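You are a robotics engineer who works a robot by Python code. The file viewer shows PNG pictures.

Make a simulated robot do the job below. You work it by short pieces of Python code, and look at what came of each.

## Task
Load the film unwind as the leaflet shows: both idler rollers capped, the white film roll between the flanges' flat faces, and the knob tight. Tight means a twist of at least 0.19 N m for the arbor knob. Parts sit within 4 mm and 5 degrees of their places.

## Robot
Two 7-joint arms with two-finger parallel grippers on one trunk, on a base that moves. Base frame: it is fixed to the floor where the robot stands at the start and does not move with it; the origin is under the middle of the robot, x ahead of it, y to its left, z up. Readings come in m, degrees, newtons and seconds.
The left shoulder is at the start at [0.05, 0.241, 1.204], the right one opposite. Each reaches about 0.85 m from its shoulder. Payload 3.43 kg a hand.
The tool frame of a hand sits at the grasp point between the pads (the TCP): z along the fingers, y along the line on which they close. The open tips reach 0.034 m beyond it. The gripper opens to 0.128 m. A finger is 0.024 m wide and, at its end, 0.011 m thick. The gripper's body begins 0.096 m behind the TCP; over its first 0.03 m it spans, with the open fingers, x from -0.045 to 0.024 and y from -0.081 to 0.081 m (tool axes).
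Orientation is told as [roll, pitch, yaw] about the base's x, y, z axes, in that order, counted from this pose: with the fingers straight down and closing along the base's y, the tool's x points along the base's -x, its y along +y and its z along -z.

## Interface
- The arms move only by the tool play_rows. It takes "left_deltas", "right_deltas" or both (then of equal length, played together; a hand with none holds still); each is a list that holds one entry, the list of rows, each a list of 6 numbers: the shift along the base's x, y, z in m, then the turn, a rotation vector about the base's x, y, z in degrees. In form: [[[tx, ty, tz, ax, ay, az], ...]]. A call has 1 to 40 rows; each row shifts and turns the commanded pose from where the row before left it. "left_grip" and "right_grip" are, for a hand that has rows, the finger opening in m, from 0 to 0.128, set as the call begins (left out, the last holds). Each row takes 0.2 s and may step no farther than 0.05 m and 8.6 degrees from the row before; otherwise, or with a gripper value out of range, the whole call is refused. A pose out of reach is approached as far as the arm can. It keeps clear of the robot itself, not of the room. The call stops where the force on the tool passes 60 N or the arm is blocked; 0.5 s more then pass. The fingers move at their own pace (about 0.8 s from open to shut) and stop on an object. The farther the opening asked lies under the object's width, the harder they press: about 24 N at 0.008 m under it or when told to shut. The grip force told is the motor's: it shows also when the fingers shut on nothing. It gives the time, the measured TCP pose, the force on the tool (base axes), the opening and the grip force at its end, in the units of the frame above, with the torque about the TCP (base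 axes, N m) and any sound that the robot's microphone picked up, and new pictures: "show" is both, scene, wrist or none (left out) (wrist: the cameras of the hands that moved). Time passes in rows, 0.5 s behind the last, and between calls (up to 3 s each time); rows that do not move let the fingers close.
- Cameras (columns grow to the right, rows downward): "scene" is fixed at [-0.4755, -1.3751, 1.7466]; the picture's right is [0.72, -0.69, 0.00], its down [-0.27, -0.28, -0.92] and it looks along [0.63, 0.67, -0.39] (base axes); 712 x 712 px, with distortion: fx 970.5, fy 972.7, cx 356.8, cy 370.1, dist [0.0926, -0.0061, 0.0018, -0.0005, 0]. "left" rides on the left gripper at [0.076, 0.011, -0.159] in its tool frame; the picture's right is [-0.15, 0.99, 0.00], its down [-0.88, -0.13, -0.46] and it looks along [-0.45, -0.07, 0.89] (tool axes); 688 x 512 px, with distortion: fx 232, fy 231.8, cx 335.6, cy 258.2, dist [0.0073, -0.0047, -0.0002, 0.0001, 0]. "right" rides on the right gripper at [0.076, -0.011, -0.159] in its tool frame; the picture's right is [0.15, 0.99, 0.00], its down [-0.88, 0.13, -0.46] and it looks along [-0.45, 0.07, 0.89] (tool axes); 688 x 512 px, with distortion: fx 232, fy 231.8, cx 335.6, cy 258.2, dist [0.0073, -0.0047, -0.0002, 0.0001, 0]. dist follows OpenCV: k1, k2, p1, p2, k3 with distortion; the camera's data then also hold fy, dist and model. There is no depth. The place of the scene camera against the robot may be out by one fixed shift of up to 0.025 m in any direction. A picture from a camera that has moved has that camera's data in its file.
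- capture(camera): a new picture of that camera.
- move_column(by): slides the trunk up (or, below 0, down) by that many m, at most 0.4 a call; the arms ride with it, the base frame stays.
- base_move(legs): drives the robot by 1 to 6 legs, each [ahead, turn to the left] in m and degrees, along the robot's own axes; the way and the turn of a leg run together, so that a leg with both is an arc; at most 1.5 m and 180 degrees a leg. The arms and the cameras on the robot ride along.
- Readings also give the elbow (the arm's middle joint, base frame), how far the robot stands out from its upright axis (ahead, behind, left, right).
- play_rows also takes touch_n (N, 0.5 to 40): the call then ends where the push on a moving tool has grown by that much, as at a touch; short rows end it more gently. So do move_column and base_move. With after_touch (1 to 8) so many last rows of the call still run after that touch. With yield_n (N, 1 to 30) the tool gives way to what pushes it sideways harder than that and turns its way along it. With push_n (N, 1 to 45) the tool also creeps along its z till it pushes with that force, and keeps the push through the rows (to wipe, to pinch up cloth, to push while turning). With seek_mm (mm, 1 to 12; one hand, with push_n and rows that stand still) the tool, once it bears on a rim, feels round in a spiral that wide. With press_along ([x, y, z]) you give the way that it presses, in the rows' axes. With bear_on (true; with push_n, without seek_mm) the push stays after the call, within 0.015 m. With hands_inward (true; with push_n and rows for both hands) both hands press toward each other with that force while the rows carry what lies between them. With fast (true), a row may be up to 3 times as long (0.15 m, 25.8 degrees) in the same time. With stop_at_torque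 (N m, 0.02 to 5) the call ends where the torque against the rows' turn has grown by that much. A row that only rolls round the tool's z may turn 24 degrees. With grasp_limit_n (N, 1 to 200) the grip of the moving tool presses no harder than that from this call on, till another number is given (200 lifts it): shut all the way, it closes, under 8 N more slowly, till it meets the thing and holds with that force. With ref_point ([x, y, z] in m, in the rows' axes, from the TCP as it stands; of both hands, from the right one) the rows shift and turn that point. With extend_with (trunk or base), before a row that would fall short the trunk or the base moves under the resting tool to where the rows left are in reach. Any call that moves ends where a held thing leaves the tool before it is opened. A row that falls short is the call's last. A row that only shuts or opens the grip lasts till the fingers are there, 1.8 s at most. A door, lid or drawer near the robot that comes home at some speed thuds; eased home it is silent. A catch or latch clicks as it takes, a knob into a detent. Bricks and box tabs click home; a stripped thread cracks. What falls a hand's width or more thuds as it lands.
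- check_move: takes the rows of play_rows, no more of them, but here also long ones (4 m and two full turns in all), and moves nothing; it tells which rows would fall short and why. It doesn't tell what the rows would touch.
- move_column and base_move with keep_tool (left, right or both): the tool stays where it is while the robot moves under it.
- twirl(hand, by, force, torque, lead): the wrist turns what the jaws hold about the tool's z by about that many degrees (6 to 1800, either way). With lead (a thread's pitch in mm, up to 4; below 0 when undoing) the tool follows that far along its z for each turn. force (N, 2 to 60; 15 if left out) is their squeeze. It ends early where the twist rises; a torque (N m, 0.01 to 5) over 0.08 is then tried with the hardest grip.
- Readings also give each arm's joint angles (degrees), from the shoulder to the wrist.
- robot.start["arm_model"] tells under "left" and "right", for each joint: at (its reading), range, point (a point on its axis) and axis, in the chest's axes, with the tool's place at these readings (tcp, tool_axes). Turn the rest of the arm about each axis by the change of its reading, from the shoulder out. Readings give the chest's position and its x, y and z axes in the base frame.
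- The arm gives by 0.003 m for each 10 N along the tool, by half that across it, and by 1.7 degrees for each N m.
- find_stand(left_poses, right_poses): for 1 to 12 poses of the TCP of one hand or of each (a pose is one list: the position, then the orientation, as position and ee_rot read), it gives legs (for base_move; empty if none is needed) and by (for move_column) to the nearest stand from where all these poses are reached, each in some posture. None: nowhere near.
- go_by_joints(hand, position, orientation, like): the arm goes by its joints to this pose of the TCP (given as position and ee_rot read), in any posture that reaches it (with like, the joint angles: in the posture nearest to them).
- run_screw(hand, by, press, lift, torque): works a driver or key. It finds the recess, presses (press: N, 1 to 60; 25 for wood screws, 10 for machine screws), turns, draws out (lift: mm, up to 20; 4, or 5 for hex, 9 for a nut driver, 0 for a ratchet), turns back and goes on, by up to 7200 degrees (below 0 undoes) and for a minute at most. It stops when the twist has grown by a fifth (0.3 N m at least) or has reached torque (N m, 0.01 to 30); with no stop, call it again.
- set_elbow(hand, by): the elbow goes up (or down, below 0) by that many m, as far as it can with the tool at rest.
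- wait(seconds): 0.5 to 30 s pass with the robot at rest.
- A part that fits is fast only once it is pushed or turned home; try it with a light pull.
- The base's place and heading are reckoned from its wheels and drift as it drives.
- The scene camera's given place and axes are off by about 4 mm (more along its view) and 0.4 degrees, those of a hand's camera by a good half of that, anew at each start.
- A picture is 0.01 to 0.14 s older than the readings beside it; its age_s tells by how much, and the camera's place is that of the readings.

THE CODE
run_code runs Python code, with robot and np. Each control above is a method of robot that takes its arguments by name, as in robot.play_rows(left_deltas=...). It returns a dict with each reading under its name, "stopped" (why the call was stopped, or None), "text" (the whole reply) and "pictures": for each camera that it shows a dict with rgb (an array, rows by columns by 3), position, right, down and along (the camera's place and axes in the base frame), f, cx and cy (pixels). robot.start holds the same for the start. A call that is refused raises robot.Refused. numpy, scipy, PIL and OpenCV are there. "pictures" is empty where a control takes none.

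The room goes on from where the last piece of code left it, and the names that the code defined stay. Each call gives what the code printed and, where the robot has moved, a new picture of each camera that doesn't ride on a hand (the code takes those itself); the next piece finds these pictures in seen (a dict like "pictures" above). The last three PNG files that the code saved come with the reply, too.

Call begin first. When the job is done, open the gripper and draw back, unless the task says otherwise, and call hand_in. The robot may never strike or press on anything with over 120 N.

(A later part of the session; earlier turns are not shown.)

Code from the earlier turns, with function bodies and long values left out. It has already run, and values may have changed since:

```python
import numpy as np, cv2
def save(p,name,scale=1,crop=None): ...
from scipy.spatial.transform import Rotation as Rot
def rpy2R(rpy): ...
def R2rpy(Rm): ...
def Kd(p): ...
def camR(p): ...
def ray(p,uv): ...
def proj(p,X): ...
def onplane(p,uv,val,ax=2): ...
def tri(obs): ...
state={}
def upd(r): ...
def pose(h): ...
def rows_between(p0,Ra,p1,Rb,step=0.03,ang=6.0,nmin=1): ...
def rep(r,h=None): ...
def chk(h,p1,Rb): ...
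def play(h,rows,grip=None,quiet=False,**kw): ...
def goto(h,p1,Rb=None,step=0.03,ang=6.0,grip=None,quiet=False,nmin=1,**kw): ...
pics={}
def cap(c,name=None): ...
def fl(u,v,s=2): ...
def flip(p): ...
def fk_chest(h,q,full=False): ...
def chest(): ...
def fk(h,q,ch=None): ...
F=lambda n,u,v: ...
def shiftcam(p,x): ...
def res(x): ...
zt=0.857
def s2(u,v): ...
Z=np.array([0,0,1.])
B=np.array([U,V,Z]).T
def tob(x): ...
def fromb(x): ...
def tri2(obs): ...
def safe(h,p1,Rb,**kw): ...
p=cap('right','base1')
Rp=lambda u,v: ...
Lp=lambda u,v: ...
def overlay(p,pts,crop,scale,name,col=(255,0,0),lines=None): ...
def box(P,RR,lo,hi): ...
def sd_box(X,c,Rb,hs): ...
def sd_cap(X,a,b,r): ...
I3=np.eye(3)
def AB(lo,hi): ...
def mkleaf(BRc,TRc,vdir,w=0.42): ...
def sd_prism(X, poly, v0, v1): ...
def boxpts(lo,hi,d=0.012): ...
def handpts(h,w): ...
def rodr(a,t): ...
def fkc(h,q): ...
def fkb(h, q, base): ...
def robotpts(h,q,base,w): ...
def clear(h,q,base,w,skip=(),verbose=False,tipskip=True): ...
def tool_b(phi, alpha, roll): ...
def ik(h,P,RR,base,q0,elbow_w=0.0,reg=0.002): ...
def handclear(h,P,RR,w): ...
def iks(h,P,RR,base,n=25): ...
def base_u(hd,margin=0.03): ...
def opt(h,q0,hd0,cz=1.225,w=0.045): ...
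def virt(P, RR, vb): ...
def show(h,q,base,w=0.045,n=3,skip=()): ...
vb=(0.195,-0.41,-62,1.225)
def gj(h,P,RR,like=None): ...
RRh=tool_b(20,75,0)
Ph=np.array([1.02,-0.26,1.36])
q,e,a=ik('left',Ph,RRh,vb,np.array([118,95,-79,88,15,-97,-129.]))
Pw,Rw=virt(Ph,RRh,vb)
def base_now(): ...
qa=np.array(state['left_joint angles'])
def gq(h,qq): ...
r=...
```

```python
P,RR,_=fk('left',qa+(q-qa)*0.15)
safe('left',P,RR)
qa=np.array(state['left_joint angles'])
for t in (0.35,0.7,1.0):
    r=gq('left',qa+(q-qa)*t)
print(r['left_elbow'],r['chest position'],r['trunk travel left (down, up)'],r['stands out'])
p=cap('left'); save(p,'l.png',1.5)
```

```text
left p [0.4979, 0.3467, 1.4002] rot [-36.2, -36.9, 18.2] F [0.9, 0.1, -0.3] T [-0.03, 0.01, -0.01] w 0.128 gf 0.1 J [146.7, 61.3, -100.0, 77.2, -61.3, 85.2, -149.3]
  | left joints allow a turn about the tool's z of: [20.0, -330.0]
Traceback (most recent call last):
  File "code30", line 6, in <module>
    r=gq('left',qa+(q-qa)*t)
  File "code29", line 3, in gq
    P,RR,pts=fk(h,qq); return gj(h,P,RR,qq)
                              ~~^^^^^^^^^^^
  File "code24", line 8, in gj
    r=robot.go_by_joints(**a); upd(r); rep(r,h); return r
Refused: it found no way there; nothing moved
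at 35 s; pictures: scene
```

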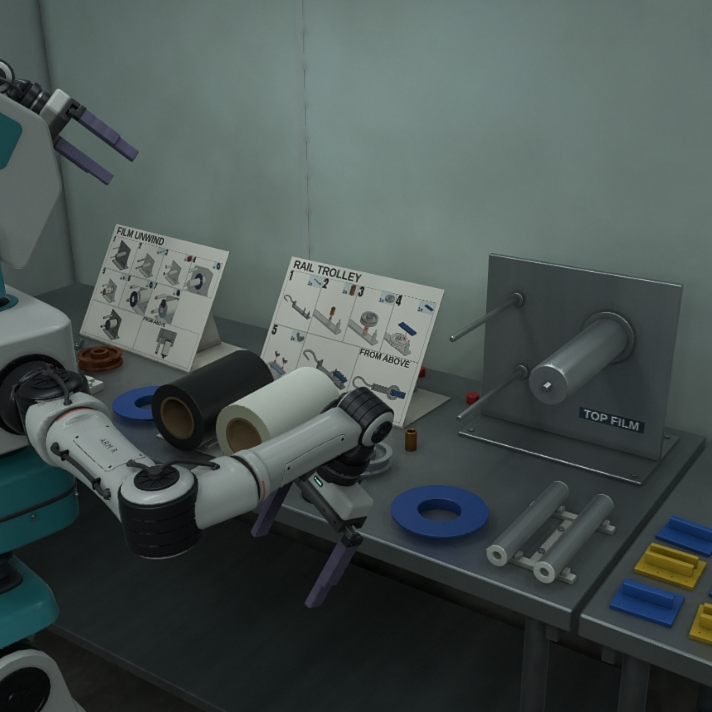

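```python
P,RR=pose('left')
for like in (None,state['left_joint angles']):
    try:
        P=P+[0,0.02,0.0]; gj('left',P,RR,like)
    except robot.Refused as ex: print('refused',like,ex)
print(state['right_joint angles'])
```

```text
left p [0.4983, 0.3657, 1.4011] rot [-36.2, -36.9, 18.1] F [0.1, -0.5, -0.1] T [-0.02, 0.01, 0.01] w 0.128 gf 0.1 J [146.1, 61.9, -99.4, 74.1, -61.3, 86.9, -152.6]
left p [0.4984, 0.3875, 1.3991] rot [-36.2, -36.9, 18.1] F [0.3, -1.1, 0.3] T [-0.03, 0.01, 0.05] w 0.128 gf 0.1 J [142.9, 63.1, -94.9, 71.6, -63.3, 89.5, -155.1]
[96.1, 101.3, -92.8, 102.4, -68.9, 106.6, -172.5]
at 36 s; pictures: scene
```

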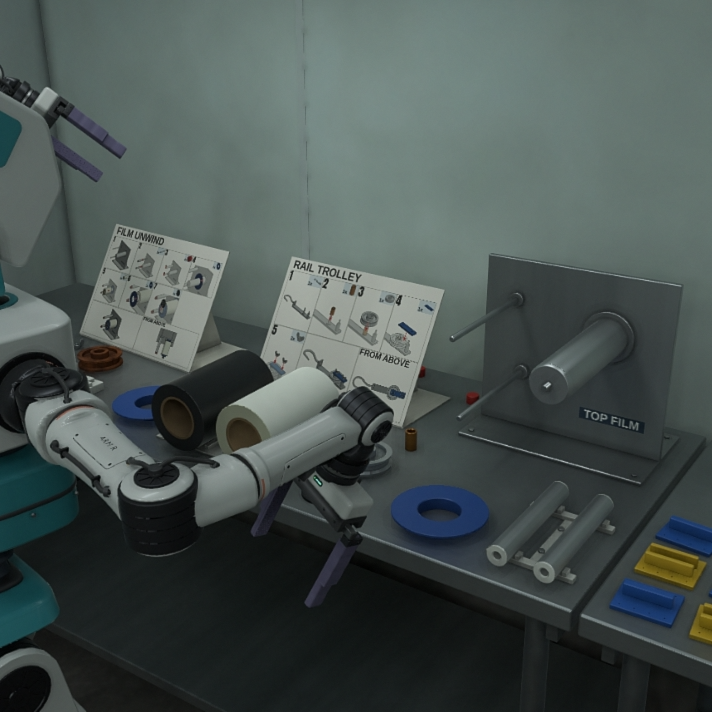

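```python
def rows_from_poses(h,poses):
    p0,Ra=pose(h); rows=[]
    for P,RR in poses:
        rows+=rows_between(p0,Ra,P,RR,0.04,7); p0,Ra=np.array(P),RR
    return rows
def qrows(h,qb,n=20):
    qa=np.array(state[h+'_joint angles']); return rows_from_poses(h,[fk(h,qa+(qb-qa)*t)[:2] for t in np.linspace(0,1,n+1)[1:]])
rows=qrows('left',q,34); print(len(rows))
r=robot.check_move(left_deltas=[rows[:40]]); print(r['text'])
if 'every row' in r['text']: r=play('left',rows[:40])
print(state['left_elbow'],state['chest position'],state['trunk travel left (down, up)'],state['stands out'])
```

```text
34
every row is in reach
left p [0.2552, 0.7975, 1.3374] rot [0.6, 75.1, -97.8] F [-0.1, 0.1, 0.1] T [-0.01, 0.0, 0.0] w 0.128 gf 0.1 J [145.2, 100.5, -94.9, 100.0, 15.0, -95.7, -140.5]
  | left joints allow a turn about the tool's z of: [30.0, -310.0]
[0.032, 0.5522, 1.1695] [-0.0, -0.0003, 1.1996] [-0.373, 0.028] [0.352, 0.28, 0.844, 0.611]
at 44 s; pictures: scene
```

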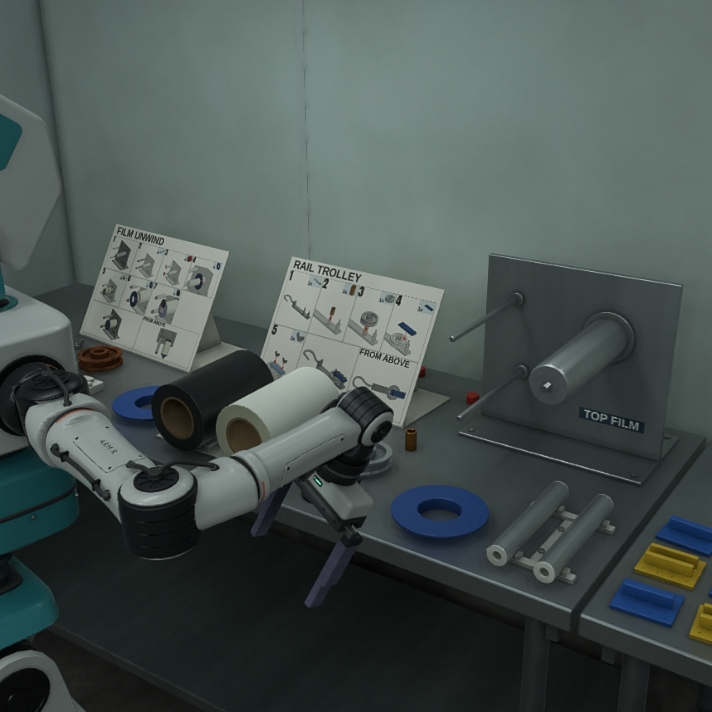

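```python
r=robot.move_column(by=0.024); upd(r); print(state['chest position'],state['trunk travel left (down, up)'])
r=robot.base_move(legs=[[0,-57],[0.42,0]],touch_n=10); upd(r); rep(r); print(state['robot x, y, heading'],base_now())
p=cap('left','look1'); save(p,'l.png',2)
```

```text
[0.0002, 0.0004, 1.2249] [-0.397, 0.004]
left p [1.0307, -0.1347, 1.3622] rot [0.5, 75.2, -155.1] F [0.6, -0.1, -0.3] T [-0.01, 0.0, -0.03] w 0.128 gf 0.1 J [144.7, 100.6, -94.8, 100.0, 15.0, -95.6, -140.3]
right p [-0.0476, -0.8221, 1.0251] rot [20.3, 14.8, -57.3] F [0.3, 0.3, 1.0] T [-0.04, 0.0, -0.02] w 0.128 gf 0.0 J [94.9, 101.3, -91.3, 102.5, -68.6, 106.8, -172.4]
[0.2208, -0.3505, -57.2] (np.float64(0.14610032687869626), np.float64(-0.3863845034236468), np.float64(-68.83018219838758), np.float64(1.2235))
at 62 s; pictures: scene, l.png
```

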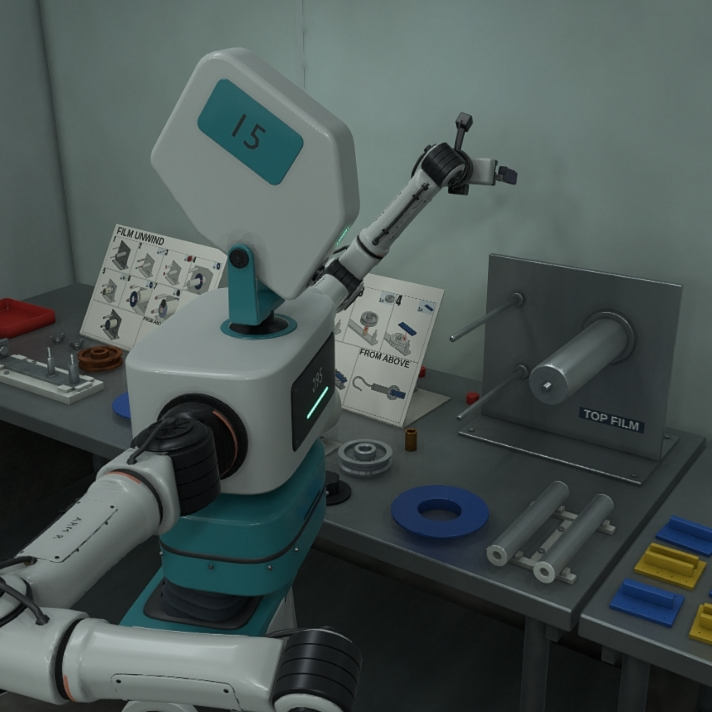

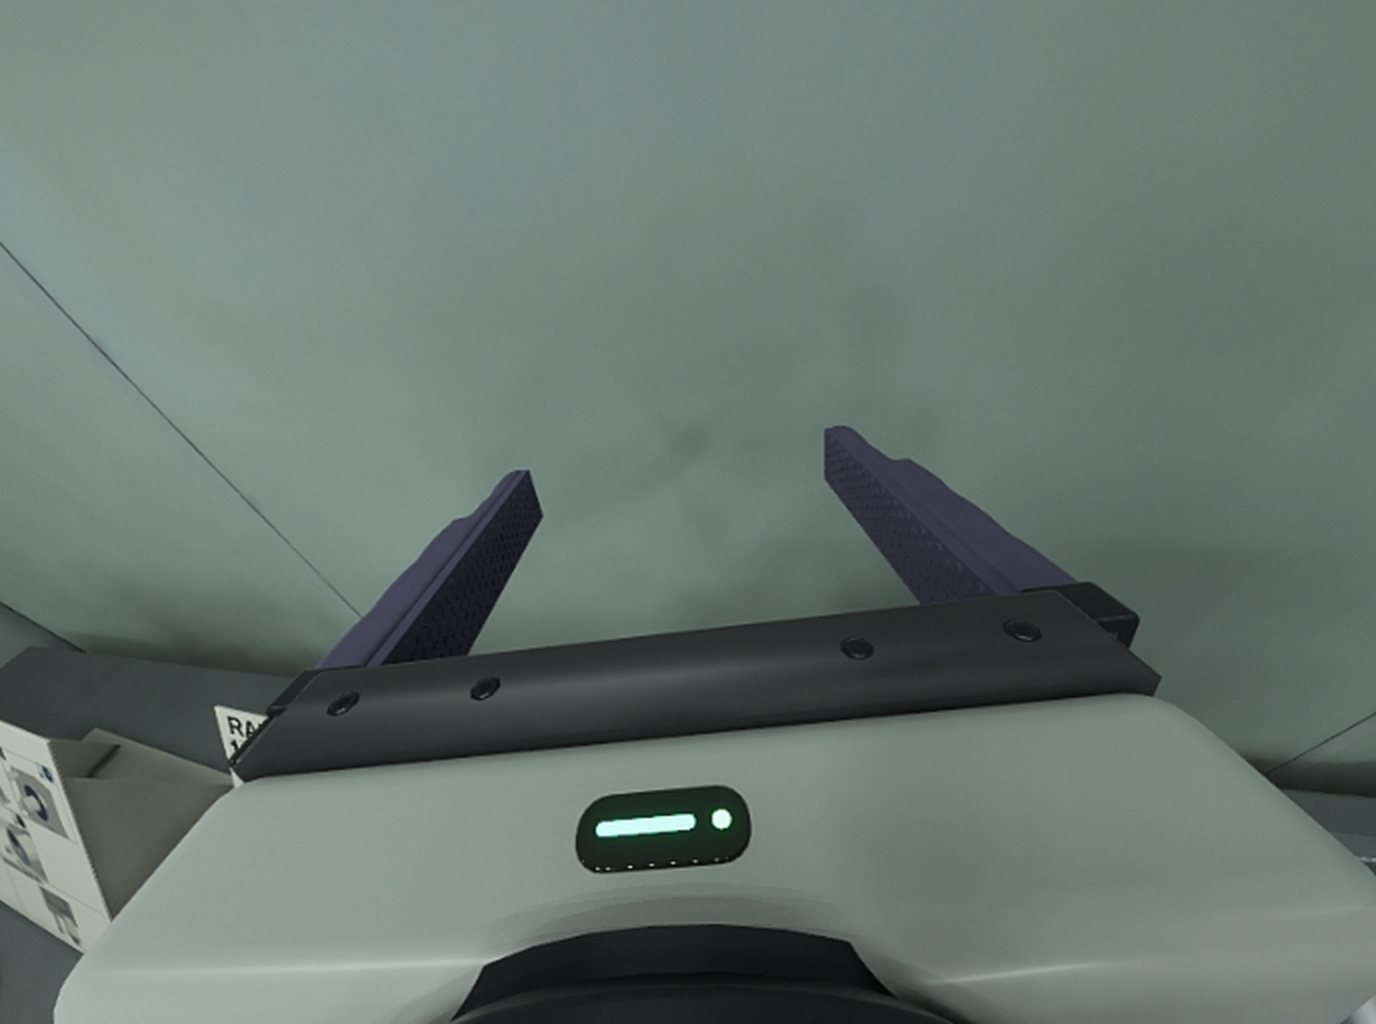

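```python
def planb(h,Pb,RRb,w=0.128,n=8,skip=(),verbose=True):
    # predicted clearance along a straight move, elbow kept near the present one
    P0,Ra=pose(h); P0=tob(P0); Ra=B.T@Ra; q=np.array(state[h+'_joint angles']); base=base_now()
    rv=Rot.from_matrix(RRb@Ra.T).as_rotvec(); worst=(9,)
    for t in np.linspace(0,1,n+1)[1:]:
        q,e,a=ik(h,P0+(np.array(Pb)-P0)*t,Rot.from_rotvec(rv*t).as_matrix()@Ra,base,q)
        o=clear(h,q,base,w,skip); k=min(o,key=lambda n:o[n][0])
        if o[k][0]<worst[0]: worst=(round(float(o[k][0]),3),k,str(o[k][1]),round(float(t),2))
    if verbose: print('plan: worst',worst,'err',round(e,4),round(a,1),end=''); show(h,q,base,w,skip=skip)
    return worst[0],e
def gob(h,Pb,RRb=None,w=None,minclear=0.02,skip=(),**kw):
    if RRb is None: RRb=B.T@pose(h)[1]
    if w is None: w=state[h+'_gripper_width']
    c,e=planb(h,Pb,RRb,w,skip=skip)
    if c<minclear or e>0.003: raise RuntimeError('plan')
    r=safe(h,fromb(Pb),B@RRb,**kw)
    show(h,np.array(state[h+'_joint angles']),base_now(),w,skip=skip)
    return r
gob('left',[1.01,-0.2,1.22],tool_b(45,42,0))
p=cap('left','look2'); save(p,'l.png',2)
```

```text
plan: worst (0.062, 'leaf', 'tip', 1.0) err 0.0 0.0   [ 145.   96.  -96.   64.   16. -107. -131.] elb [ 0.6761 -0.228   1.2109] [('leaf', 0.062, 'tip'), ('wall', 0.085, 'tip'), ('plate', 0.114, 'body')]
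left p [1.0304, 0.0047, 1.2196] rot [-0.1, 41.7, -123.4] F [0.2, -0.1, -0.4] T [0.0, -0.01, 0.03] w 0.128 gf 0.1 J [139.7, 96.3, -91.2, 63.8, 17.7, -107.2, -130.2]
  | left joints allow a turn about the tool's z of: [40.0, -300.0]
   [ 140.   96.  -91.   64.   18. -107. -130.] elb [ 0.6753 -0.226   1.2124] [('leaf', 0.059, 'tip'), ('wall', 0.084, 'tip'), ('plate', 0.113, 'body')]
at 64 s; pictures: scene, l.png
```

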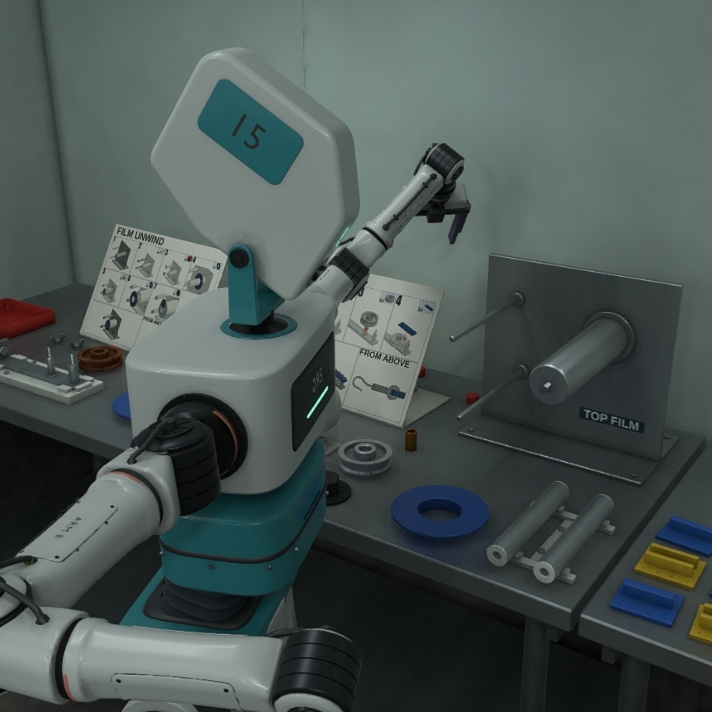

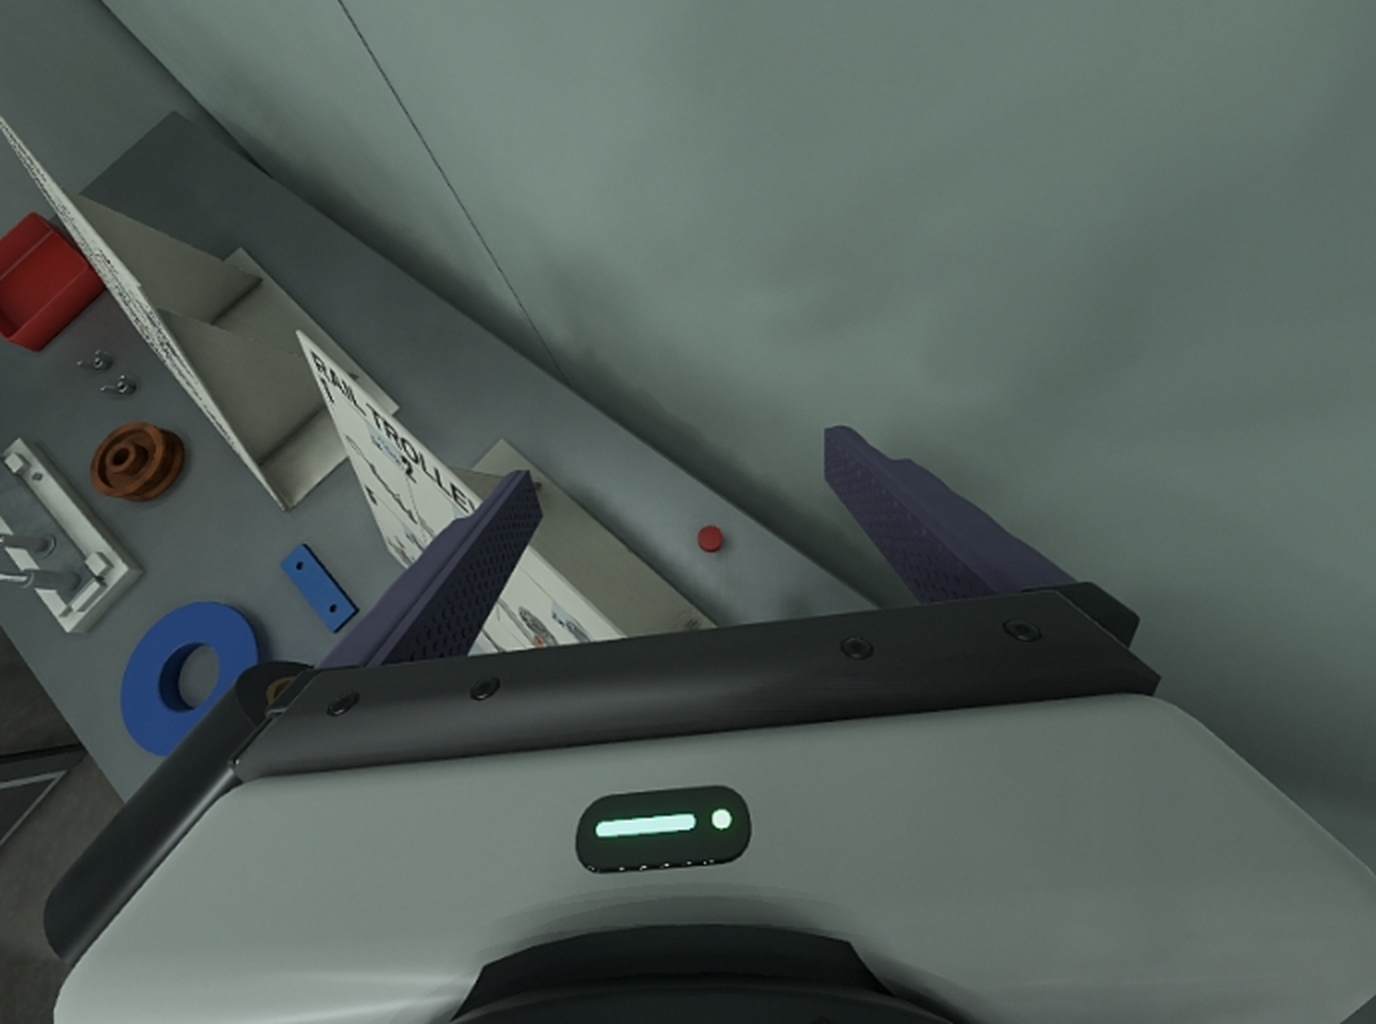

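```python
def rob2w(Pr,Rr):
    c,C=chest(); hd=np.arctan2(C[1,0],C[0,0]); C=rodr(Z,hd); return C@np.array(Pr)+[c[0],c[1],0],C@Rr
Pw,Rw=rob2w([0.33,-0.30,1.0],rpy2R([0,0,-80])); print(tob(Pw))
safe('right',Pw,Rw)
Pw,Rw=rob2w([0.36,0.02,0.98],rpy2R([0,10,-160])@I3); print(tob(Pw))
safe('right',Pw,Rw)
p=cap('right','hip1'); save(p,'r.png',2)
```

```text
[-0.0143 -0.8028  1.    ]
right p [0.1441, -0.7896, 0.9978] rot [0.1, 0.2, -137.2] F [-0.5, 0.4, -0.4] T [-0.04, -0.06, -0.04] w 0.128 gf 0.0 J [91.8, 76.5, -88.5, 131.7, -87.5, 91.9, -44.8]
  | right joints allow a turn about the tool's z of: [210.0, -120.0]
[ 0.2944 -0.7149  0.98  ]
right p [0.4319, -0.6417, 0.9843] rot [0.0, 9.6, 142.6] F [-0.3, -0.2, -0.5] T [-0.03, -0.01, -0.01] w 0.128 gf 0.0 J [89.0, 13.0, -90.4, 113.4, -100.6, 88.3, 80.5]
  | right joints allow a turn about the tool's z of: [100.0, -250.0]
at 72 s; pictures: scene, r.png
```

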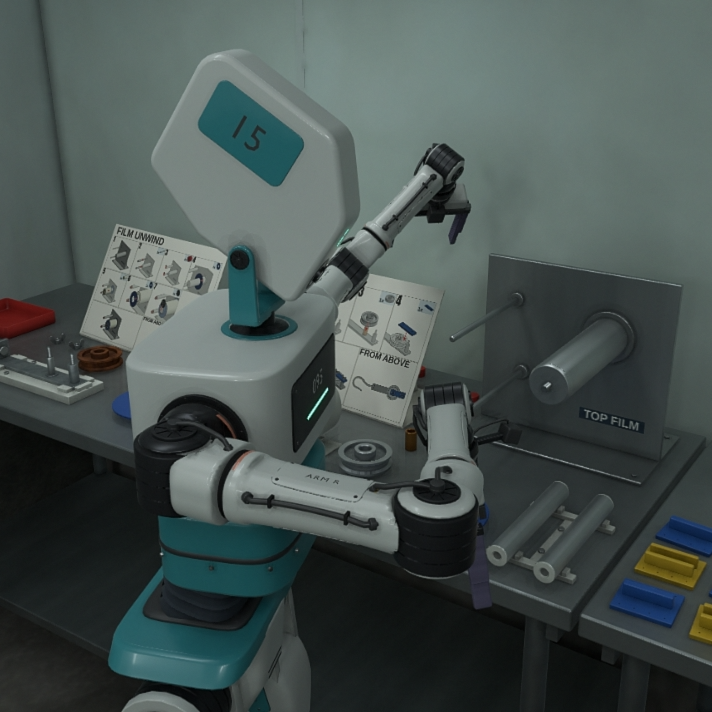

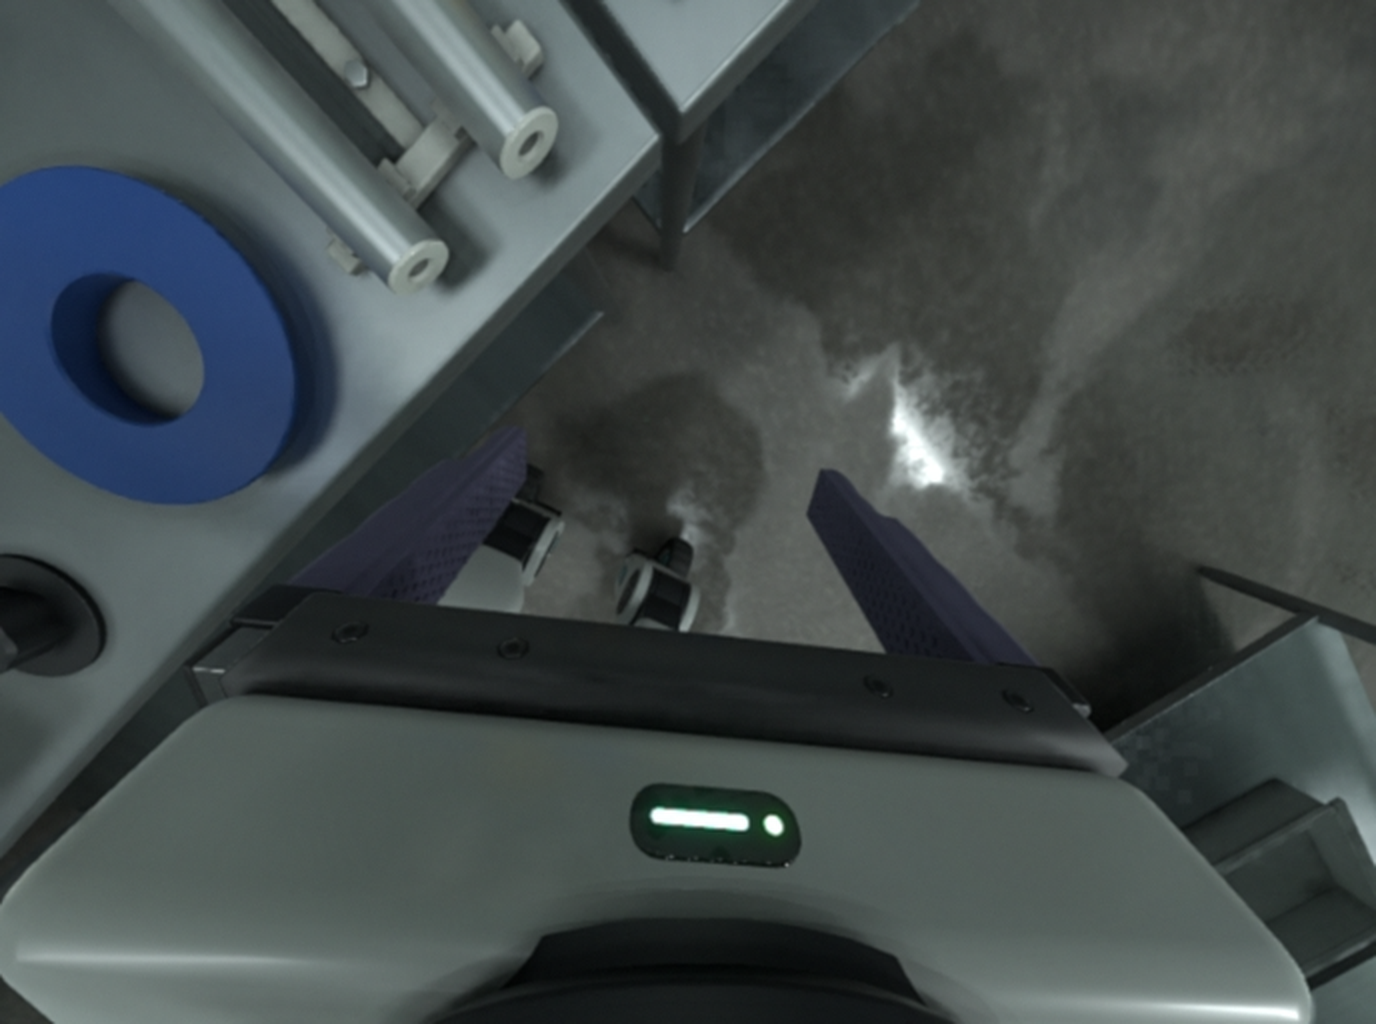

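```python
def u2(u,v,s=2): return ((u+0.5)/s-0.5,(v+0.5)/s-0.5)
print('rack foot',tob(onplane(pics['hip1'],u2(1200,570),0)))
print('table corner',tob(onplane(pics['hip1'],u2(659,134),zt)),tob(onplane(pics['hip1'],u2(100,735),zt)))
Pw,Rw=rob2w([0.30,0.08,1.02],rpy2R([0,0,-160]))
Rw=rodr(rob2w([0,0,0],I3)[1]@np.array([0.3,1,0])/np.hypot(0.3,1),np.radians(38))@Rw; print(tob(Pw),B.T@Rw[:,2])
safe('right',Pw,Rw)
p=cap('right','hip2'); save(p,'r.png',2)
```

```text
rack foot [-1.0408 -1.5352  0.    ]
table corner [ 0.426  -0.8192  0.857 ] [ 0.4124 -0.2446  0.857 ]
[ 0.3294 -0.6387  1.02  ] [-0.048   0.6138 -0.788 ]
right p [0.4503, -0.5598, 1.0173] rot [-25.2, -29.3, 149.4] F [-1.2, -0.2, -0.2] T [0.0, 0.0, 0.0] w 0.128 gf 0.0 J [77.9, 5.0, -78.5, 84.5, -65.2, 94.4, 61.8]
  | right joints allow a turn about the tool's z of: [150.0, -230.0]
at 74 s; pictures: scene, r.png
```

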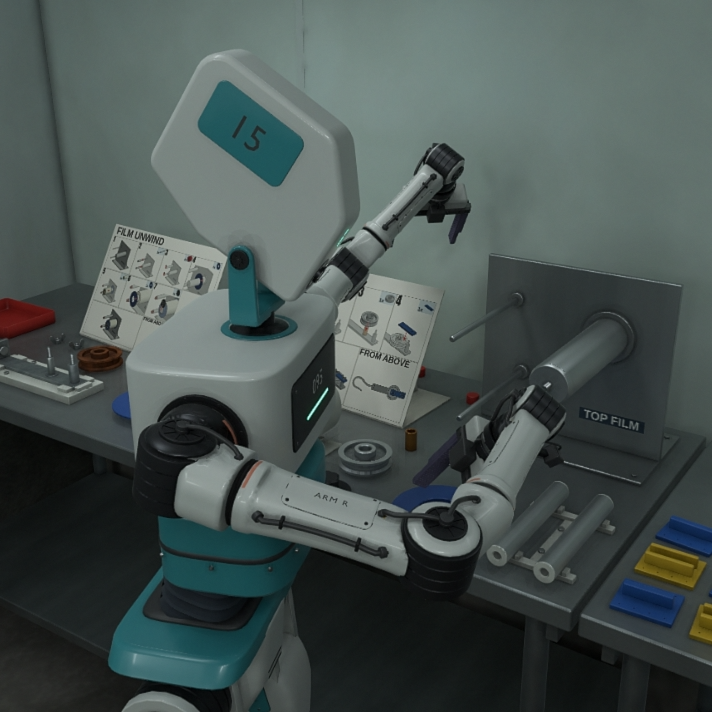

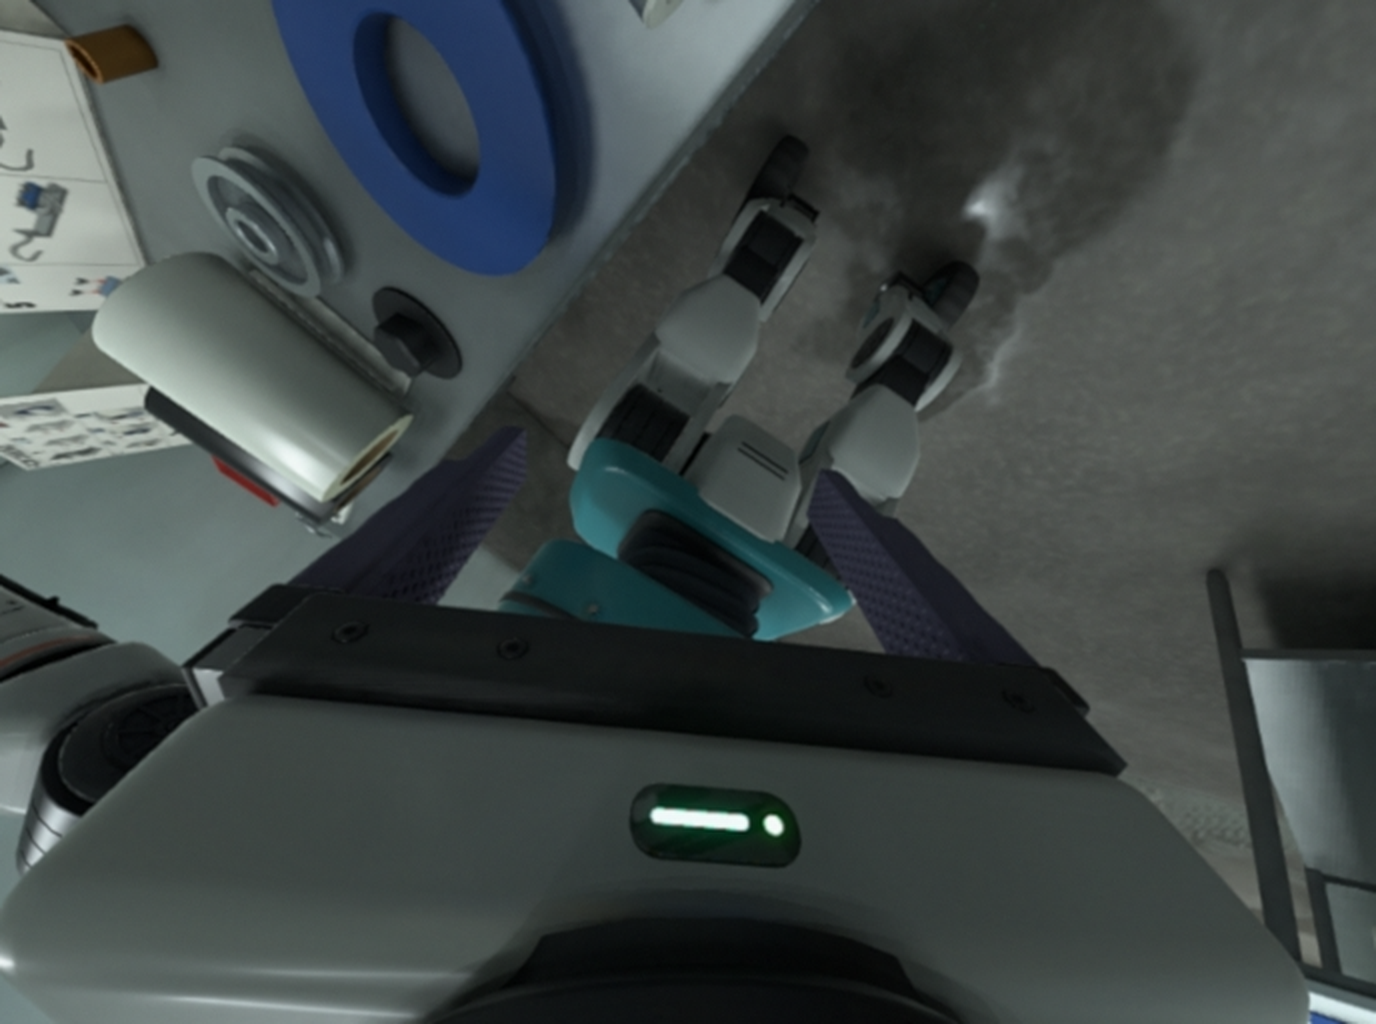

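```python
p=pics['hip2']
for n,uv,z in (('edge',(600,262),zt),('edge',(510,378),zt),('edge',(440,462),zt),('hip',(569,462),0.78),('hip',(569,462),0.83),('pelvis',(590,445),0.86),('pelvis',(571,505),0.88),('knee',(712,270),0.46),('wheel',(765,160),0.1),('wheel',(735,220),0.1)):
    print(n,tob(onplane(p,u2(*uv),z)))
print(base_now())
```

```text
edge [ 0.4165 -0.5418  0.857 ]
edge [ 0.4117 -0.3627  0.857 ]
edge [ 0.4085 -0.0612  0.857 ]
hip [ 0.2875 -0.1844  0.78  ]
hip [ 0.3037 -0.2737  0.83  ]
pelvis [ 0.3177 -0.3814  0.86  ]
pelvis [ 0.2747 -0.2924  0.88  ]
knee [ 0.3282 -0.3366  0.46  ]
wheel [ 0.3793 -0.32    0.1   ]
wheel [ 0.3376 -0.2071  0.1   ]
(np.float64(0.1464490401801681), np.float64(-0.3876800338298421), np.float64(-68.83018219838758), np.float64(1.2228))
at 74 s; pictures: none, as the robot has not moved
```

```python
Pw,Rw=rob2w([0.33,-0.15,1.02],rpy2R([0,0,-130])); safe('right',Pw,Rw,quiet=True)
Pw,Rw=rob2w([0.25,-0.40,0.92],rpy2R([0,0,-130])); safe('right',Pw,Rw)
gob('left',[0.96,-0.22,1.27],tool_b(45,55,0))
r=robot.base_move(legs=[[0,18],[0.066,0],[0,-17]],touch_n=6); upd(r); rep(r); print(state['robot x, y, heading'],base_now())
```

```text
right p [0.0205, -0.7787, 0.9195] rot [-0.3, 0.2, 172.6] F [0.6, 0.4, -0.5] T [-0.03, 0.02, 0.0] w 0.128 gf 0.0 J [64.8, 103.3, -83.8, 136.2, -99.4, 73.1, -15.4]
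  | right joints allow a turn about the tool's z of: [180.0, -150.0]
plan: worst (0.067, 'leaf', 'tip', 0.12) err 0.0 0.0   [ 111.  102.  -69.   87.   17. -115. -123.] elb [ 0.6592 -0.1937  1.2132] [('plate', 0.11, 'body'), ('leaf', 0.12, 'tip'), ('wall', 0.132, 'tip')]
left p [0.9837, -0.0244, 1.2716] rot [-0.2, 54.9, -123.5] F [-0.3, 0.2, -0.2] T [-0.03, -0.03, 0.03] w 0.128 gf 0.0 J [113.5, 102.2, -72.1, 87.2, 16.9, -115.3, -123.1]
  | left joints allow a turn about the tool's z of: [50.0, -290.0]
   [ 114.  102.  -72.   87.   17. -115. -123.] elb [ 0.6594 -0.1941  1.214 ] [('plate', 0.11, 'body'), ('leaf', 0.12, 'tip'), ('wall', 0.133, 'tip')]
left p [0.8848, 0.1641, 1.2699] rot [-0.2, 54.9, -105.6] F [-0.1, -0.7, 0.4] T [0.0, -0.02, 0.03] w 0.128 gf 0.0 J [113.6, 102.1, -72.2, 87.2, 16.9, -115.3, -123.1]
right p [0.2004, -0.8506, 0.9225] rot [-0.1, 0.2, -169.4] F [0.2, 0.1, 0.1] T [-0.03, -0.02, 0.03] w 0.128 gf 0.0 J [69.0, 102.9, -88.4, 136.0, -100.5, 73.5, -15.3]
STOPPED stopped in leg 2: the robot was blocked (the scanner: something stands in the base's way); the commanded pose is now the measured one
  | stops so far: 1 | stopped in leg 2: the robot was blocked (the scanner: something stands in the base's way); the commanded pose is now the measured one
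[0.2571, -0.3828, -39.3] (np.float64(0.17811535610178725), np.float64(-0.4251454103253774), np.float64(-50.84705617827236), np.float64(1.2273))
at 87 s; pictures: scene
```

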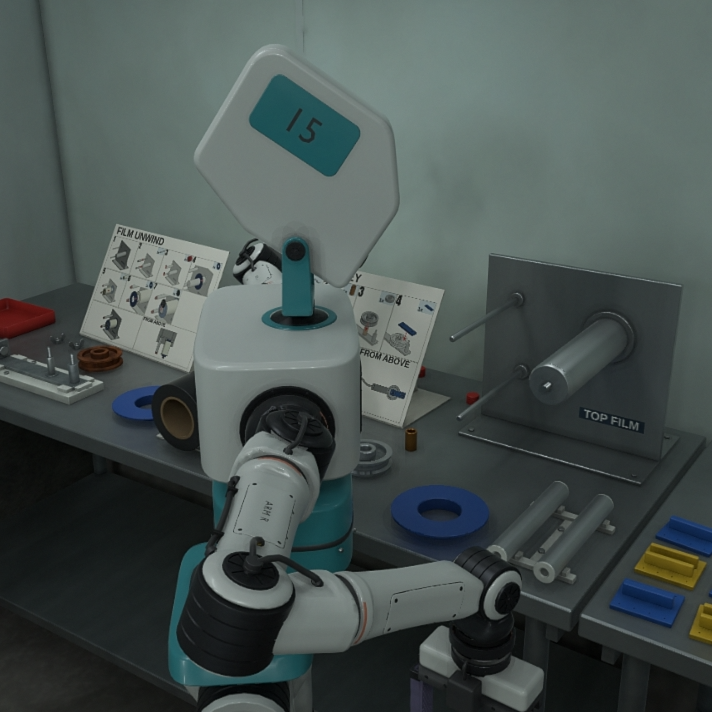

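```python
r=robot.base_move(legs=[[0,-20]],touch_n=6); upd(r); rep(r); print(state['robot x, y, heading'],base_now())
```

```text
left p [1.0336, -0.0841, 1.271] rot [-0.1, 55.0, -125.6] F [0.2, -0.1, -0.3] T [0.0, -0.02, 0.02] w 0.128 gf 0.1 J [113.5, 102.1, -72.2, 87.2, 16.9, -115.3, -123.0]
right p [0.0439, -0.8026, 0.9213] rot [-0.1, 0.2, 170.6] F [0.0, 0.2, 0.4] T [0.0, 0.0, 0.01] w 0.128 gf 0.1 J [69.0, 102.9, -88.4, 136.0, -100.5, 73.4, -15.3]
  | stops so far: 1
[0.2588, -0.3812, -59.2] (np.float64(0.17811535610178725), np.float64(-0.4251454103253774), np.float64(-70.89095376540098), np.float64(1.2273))
at 90 s; pictures: scene
```

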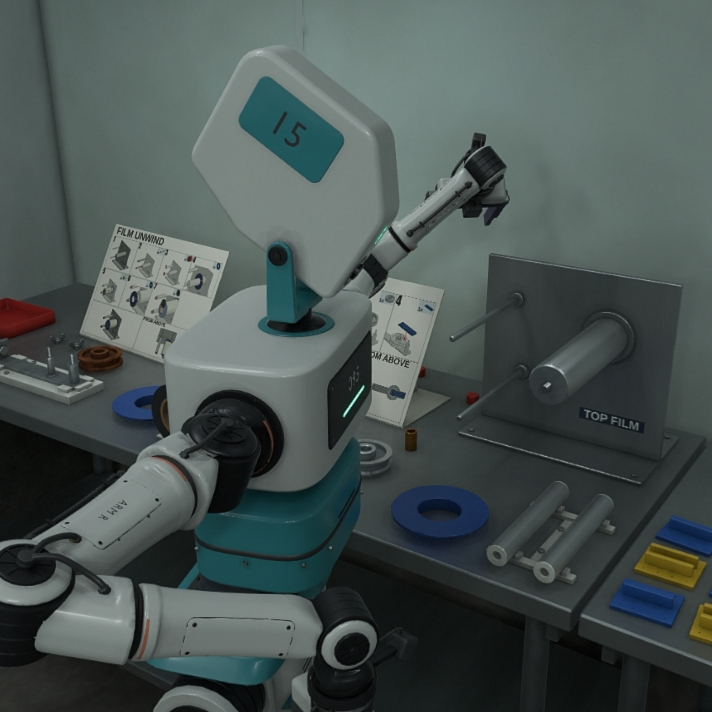

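```python
gob('left',[1.04,-0.30,1.24],tool_b(20,35,0),grip=0.128)
p=cap('left','g1'); save(p,'l1.png',2)
gob('left',[1.07,-0.22,1.19],tool_b(65,38,0))
p=cap('left','g2'); save(p,'l2.png',2)
```

```text
plan: worst (0.077, 'wall', 'tip', 1.0) err 0.0 0.0   [ 119.   97.  -64.   66.   31. -108. -149.] elb [ 0.7084 -0.2724  1.2256] [('wall', 0.077, 'tip'), ('plate', 0.084, 'finger'), ('leaf', 0.103, 'tip')]
left p [1.0804, -0.0878, 1.2389] rot [0.0, 34.7, -148.6] F [0.3, -0.1, -0.6] T [-0.01, 0.02, 0.02] w 0.128 gf 0.1 J [117.5, 96.8, -63.0, 65.4, 31.9, -107.5, -149.2]
  | left joints allow a turn about the tool's z of: [20.0, -320.0] | stops so far: 1
   [ 118.   97.  -63.   65.   32. -108. -149.] elb [ 0.7081 -0.2719  1.2266] [('wall', 0.077, 'tip'), ('plate', 0.084, 'finger'), ('leaf', 0.102, 'tip')]
plan: worst (0.019, 'wall', 'tip', 1.0) err 0.0 0.0   [ 122.   80.  -66.   22.    3.  -96. -121.] elb [ 0.7263 -0.3487  1.2724] [('wall', 0.019, 'tip'), ('leaf', 0.054, 'tip'), ('plate', 0.102, 'fore')]
Traceback (most recent call last):
  File "code40", line 4, in <module>
    gob('left',[1.07,-0.22,1.19],tool_b(65,38,0))
    ~~~^^^^^^^^^^^^^^^^^^^^^^^^^^^^^^^^^^^^^^^^^^
  File "code34", line 16, in gob
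    if c<minclear or e>0.003: raise RuntimeError('plan')
                              ^^^^^^^^^^^^^^^^^^^^^^^^^^
RuntimeError: plan
at 92 s; pictures: scene, l1.png
```

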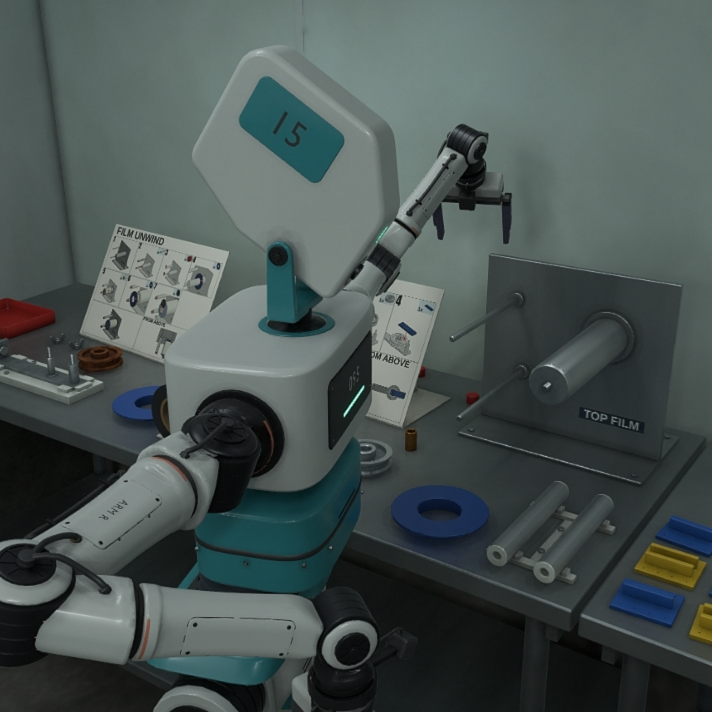

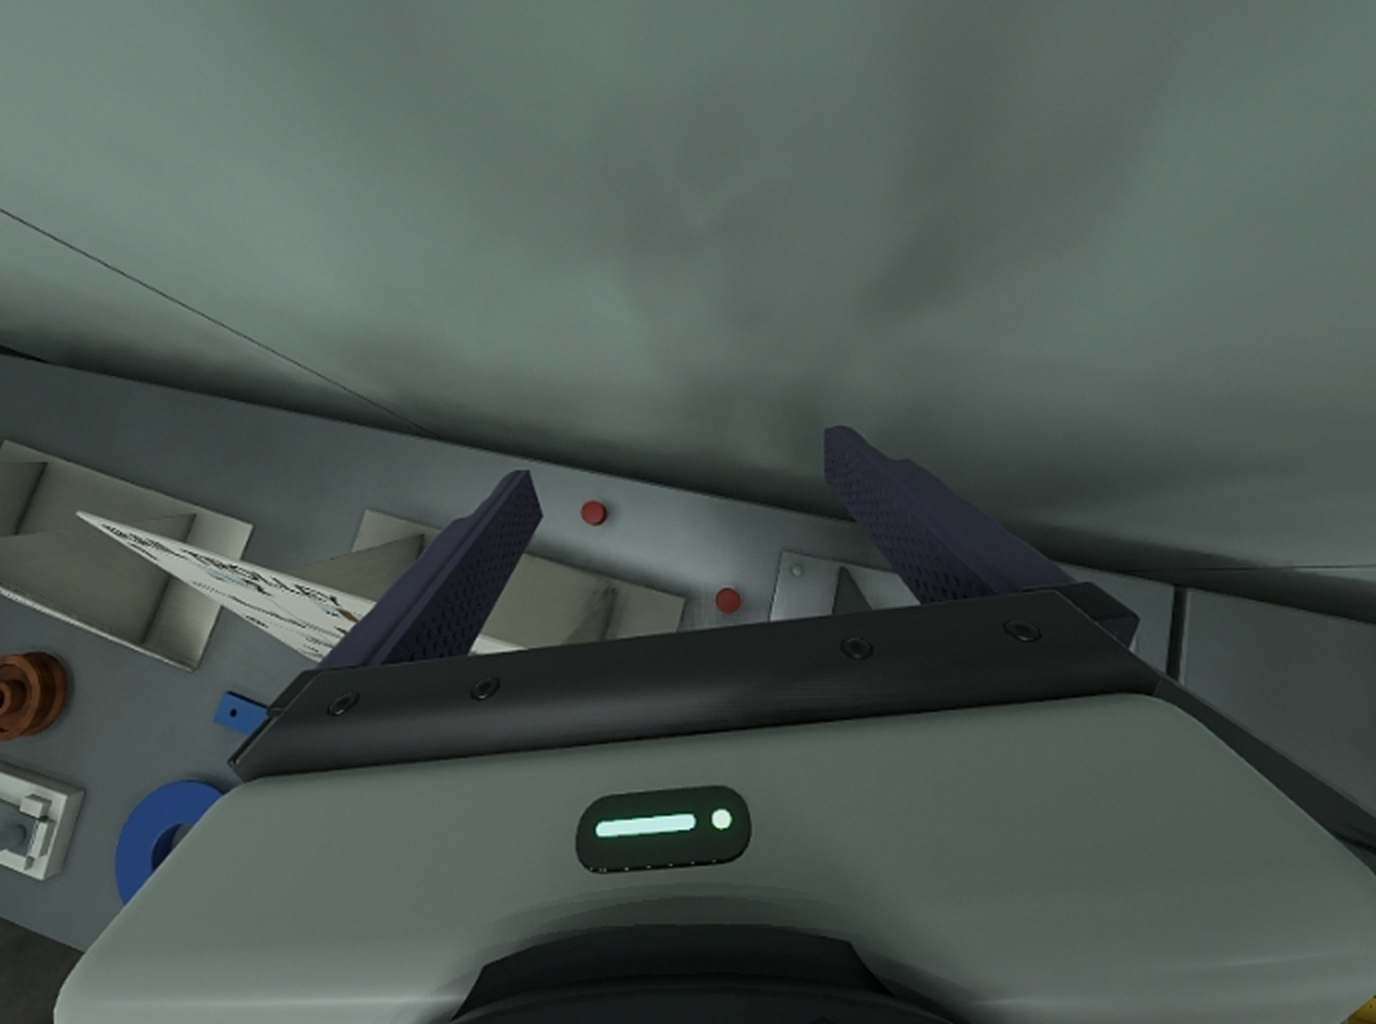

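```python
gob('left',[0.99,-0.30,1.21],tool_b(70,20,0),grip=0.128)
p=cap('left','g2'); save(p,'l1.png',2)
gob('left',[1.035,-0.24,1.18],tool_b(75,48,0))
p=cap('left','g3'); save(p,'l2.png',2)
```

```text
plan: worst (0.054, 'leaf', 'tip', 0.88) err 0.0 0.0   [  20.  104.    3.   46.   61. -115.  -97.] elb [ 0.7045 -0.2888  1.304 ] [('leaf', 0.055, 'tip'), ('plate', 0.079, 'box'), ('gusset', 0.096, 'tip')]
left p [1.03, -0.0967, 1.2117] rot [-0.2, 20.2, -98.0] F [0.2, 0.1, 0.7] T [0.0, 0.02, 0.01] w 0.128 gf 0.1 J [19.9, 103.3, 3.9, 45.7, 59.5, -115.6, -96.6]
  | left joints allow a turn about the tool's z of: [70.0, -260.0] | stops so far: 1
   [  20.  103.    4.   46.   60. -116.  -97.] elb [ 0.7059 -0.2909  1.3043] [('leaf', 0.057, 'tip'), ('plate', 0.08, 'box'), ('gusset', 0.099, 'tip')]
plan: worst (0.025, 'leaf', 'tip', 1.0) err 0.0 0.0   [  14.  100.   -9.   46.   44. -105.  -91.] elb [ 0.7145 -0.3015  1.2823] [('leaf', 0.025, 'tip'), ('plate', 0.045, 'box'), ('wall', 0.054, 'tip')]
left p [1.061, -0.0267, 1.1785] rot [-0.1, 47.8, -94.0] F [0.6, 0.0, 0.2] T [0.04, -0.02, -0.01] w 0.128 gf 0.1 J [13.9, 102.9, -16.5, 47.0, 52.4, -101.9, -88.6]
  | left joints allow a turn about the tool's z of: [80.0, -280.0] | stops so far: 1
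   [  14.  103.  -16.   47.   52. -102.  -89.] elb [ 0.7102 -0.2984  1.2963] [('leaf', 0.022, 'tip'), ('plate', 0.045, 'box'), ('wall', 0.055, 'tip')]
at 96 s; pictures: scene, l1.png, l2.png
```

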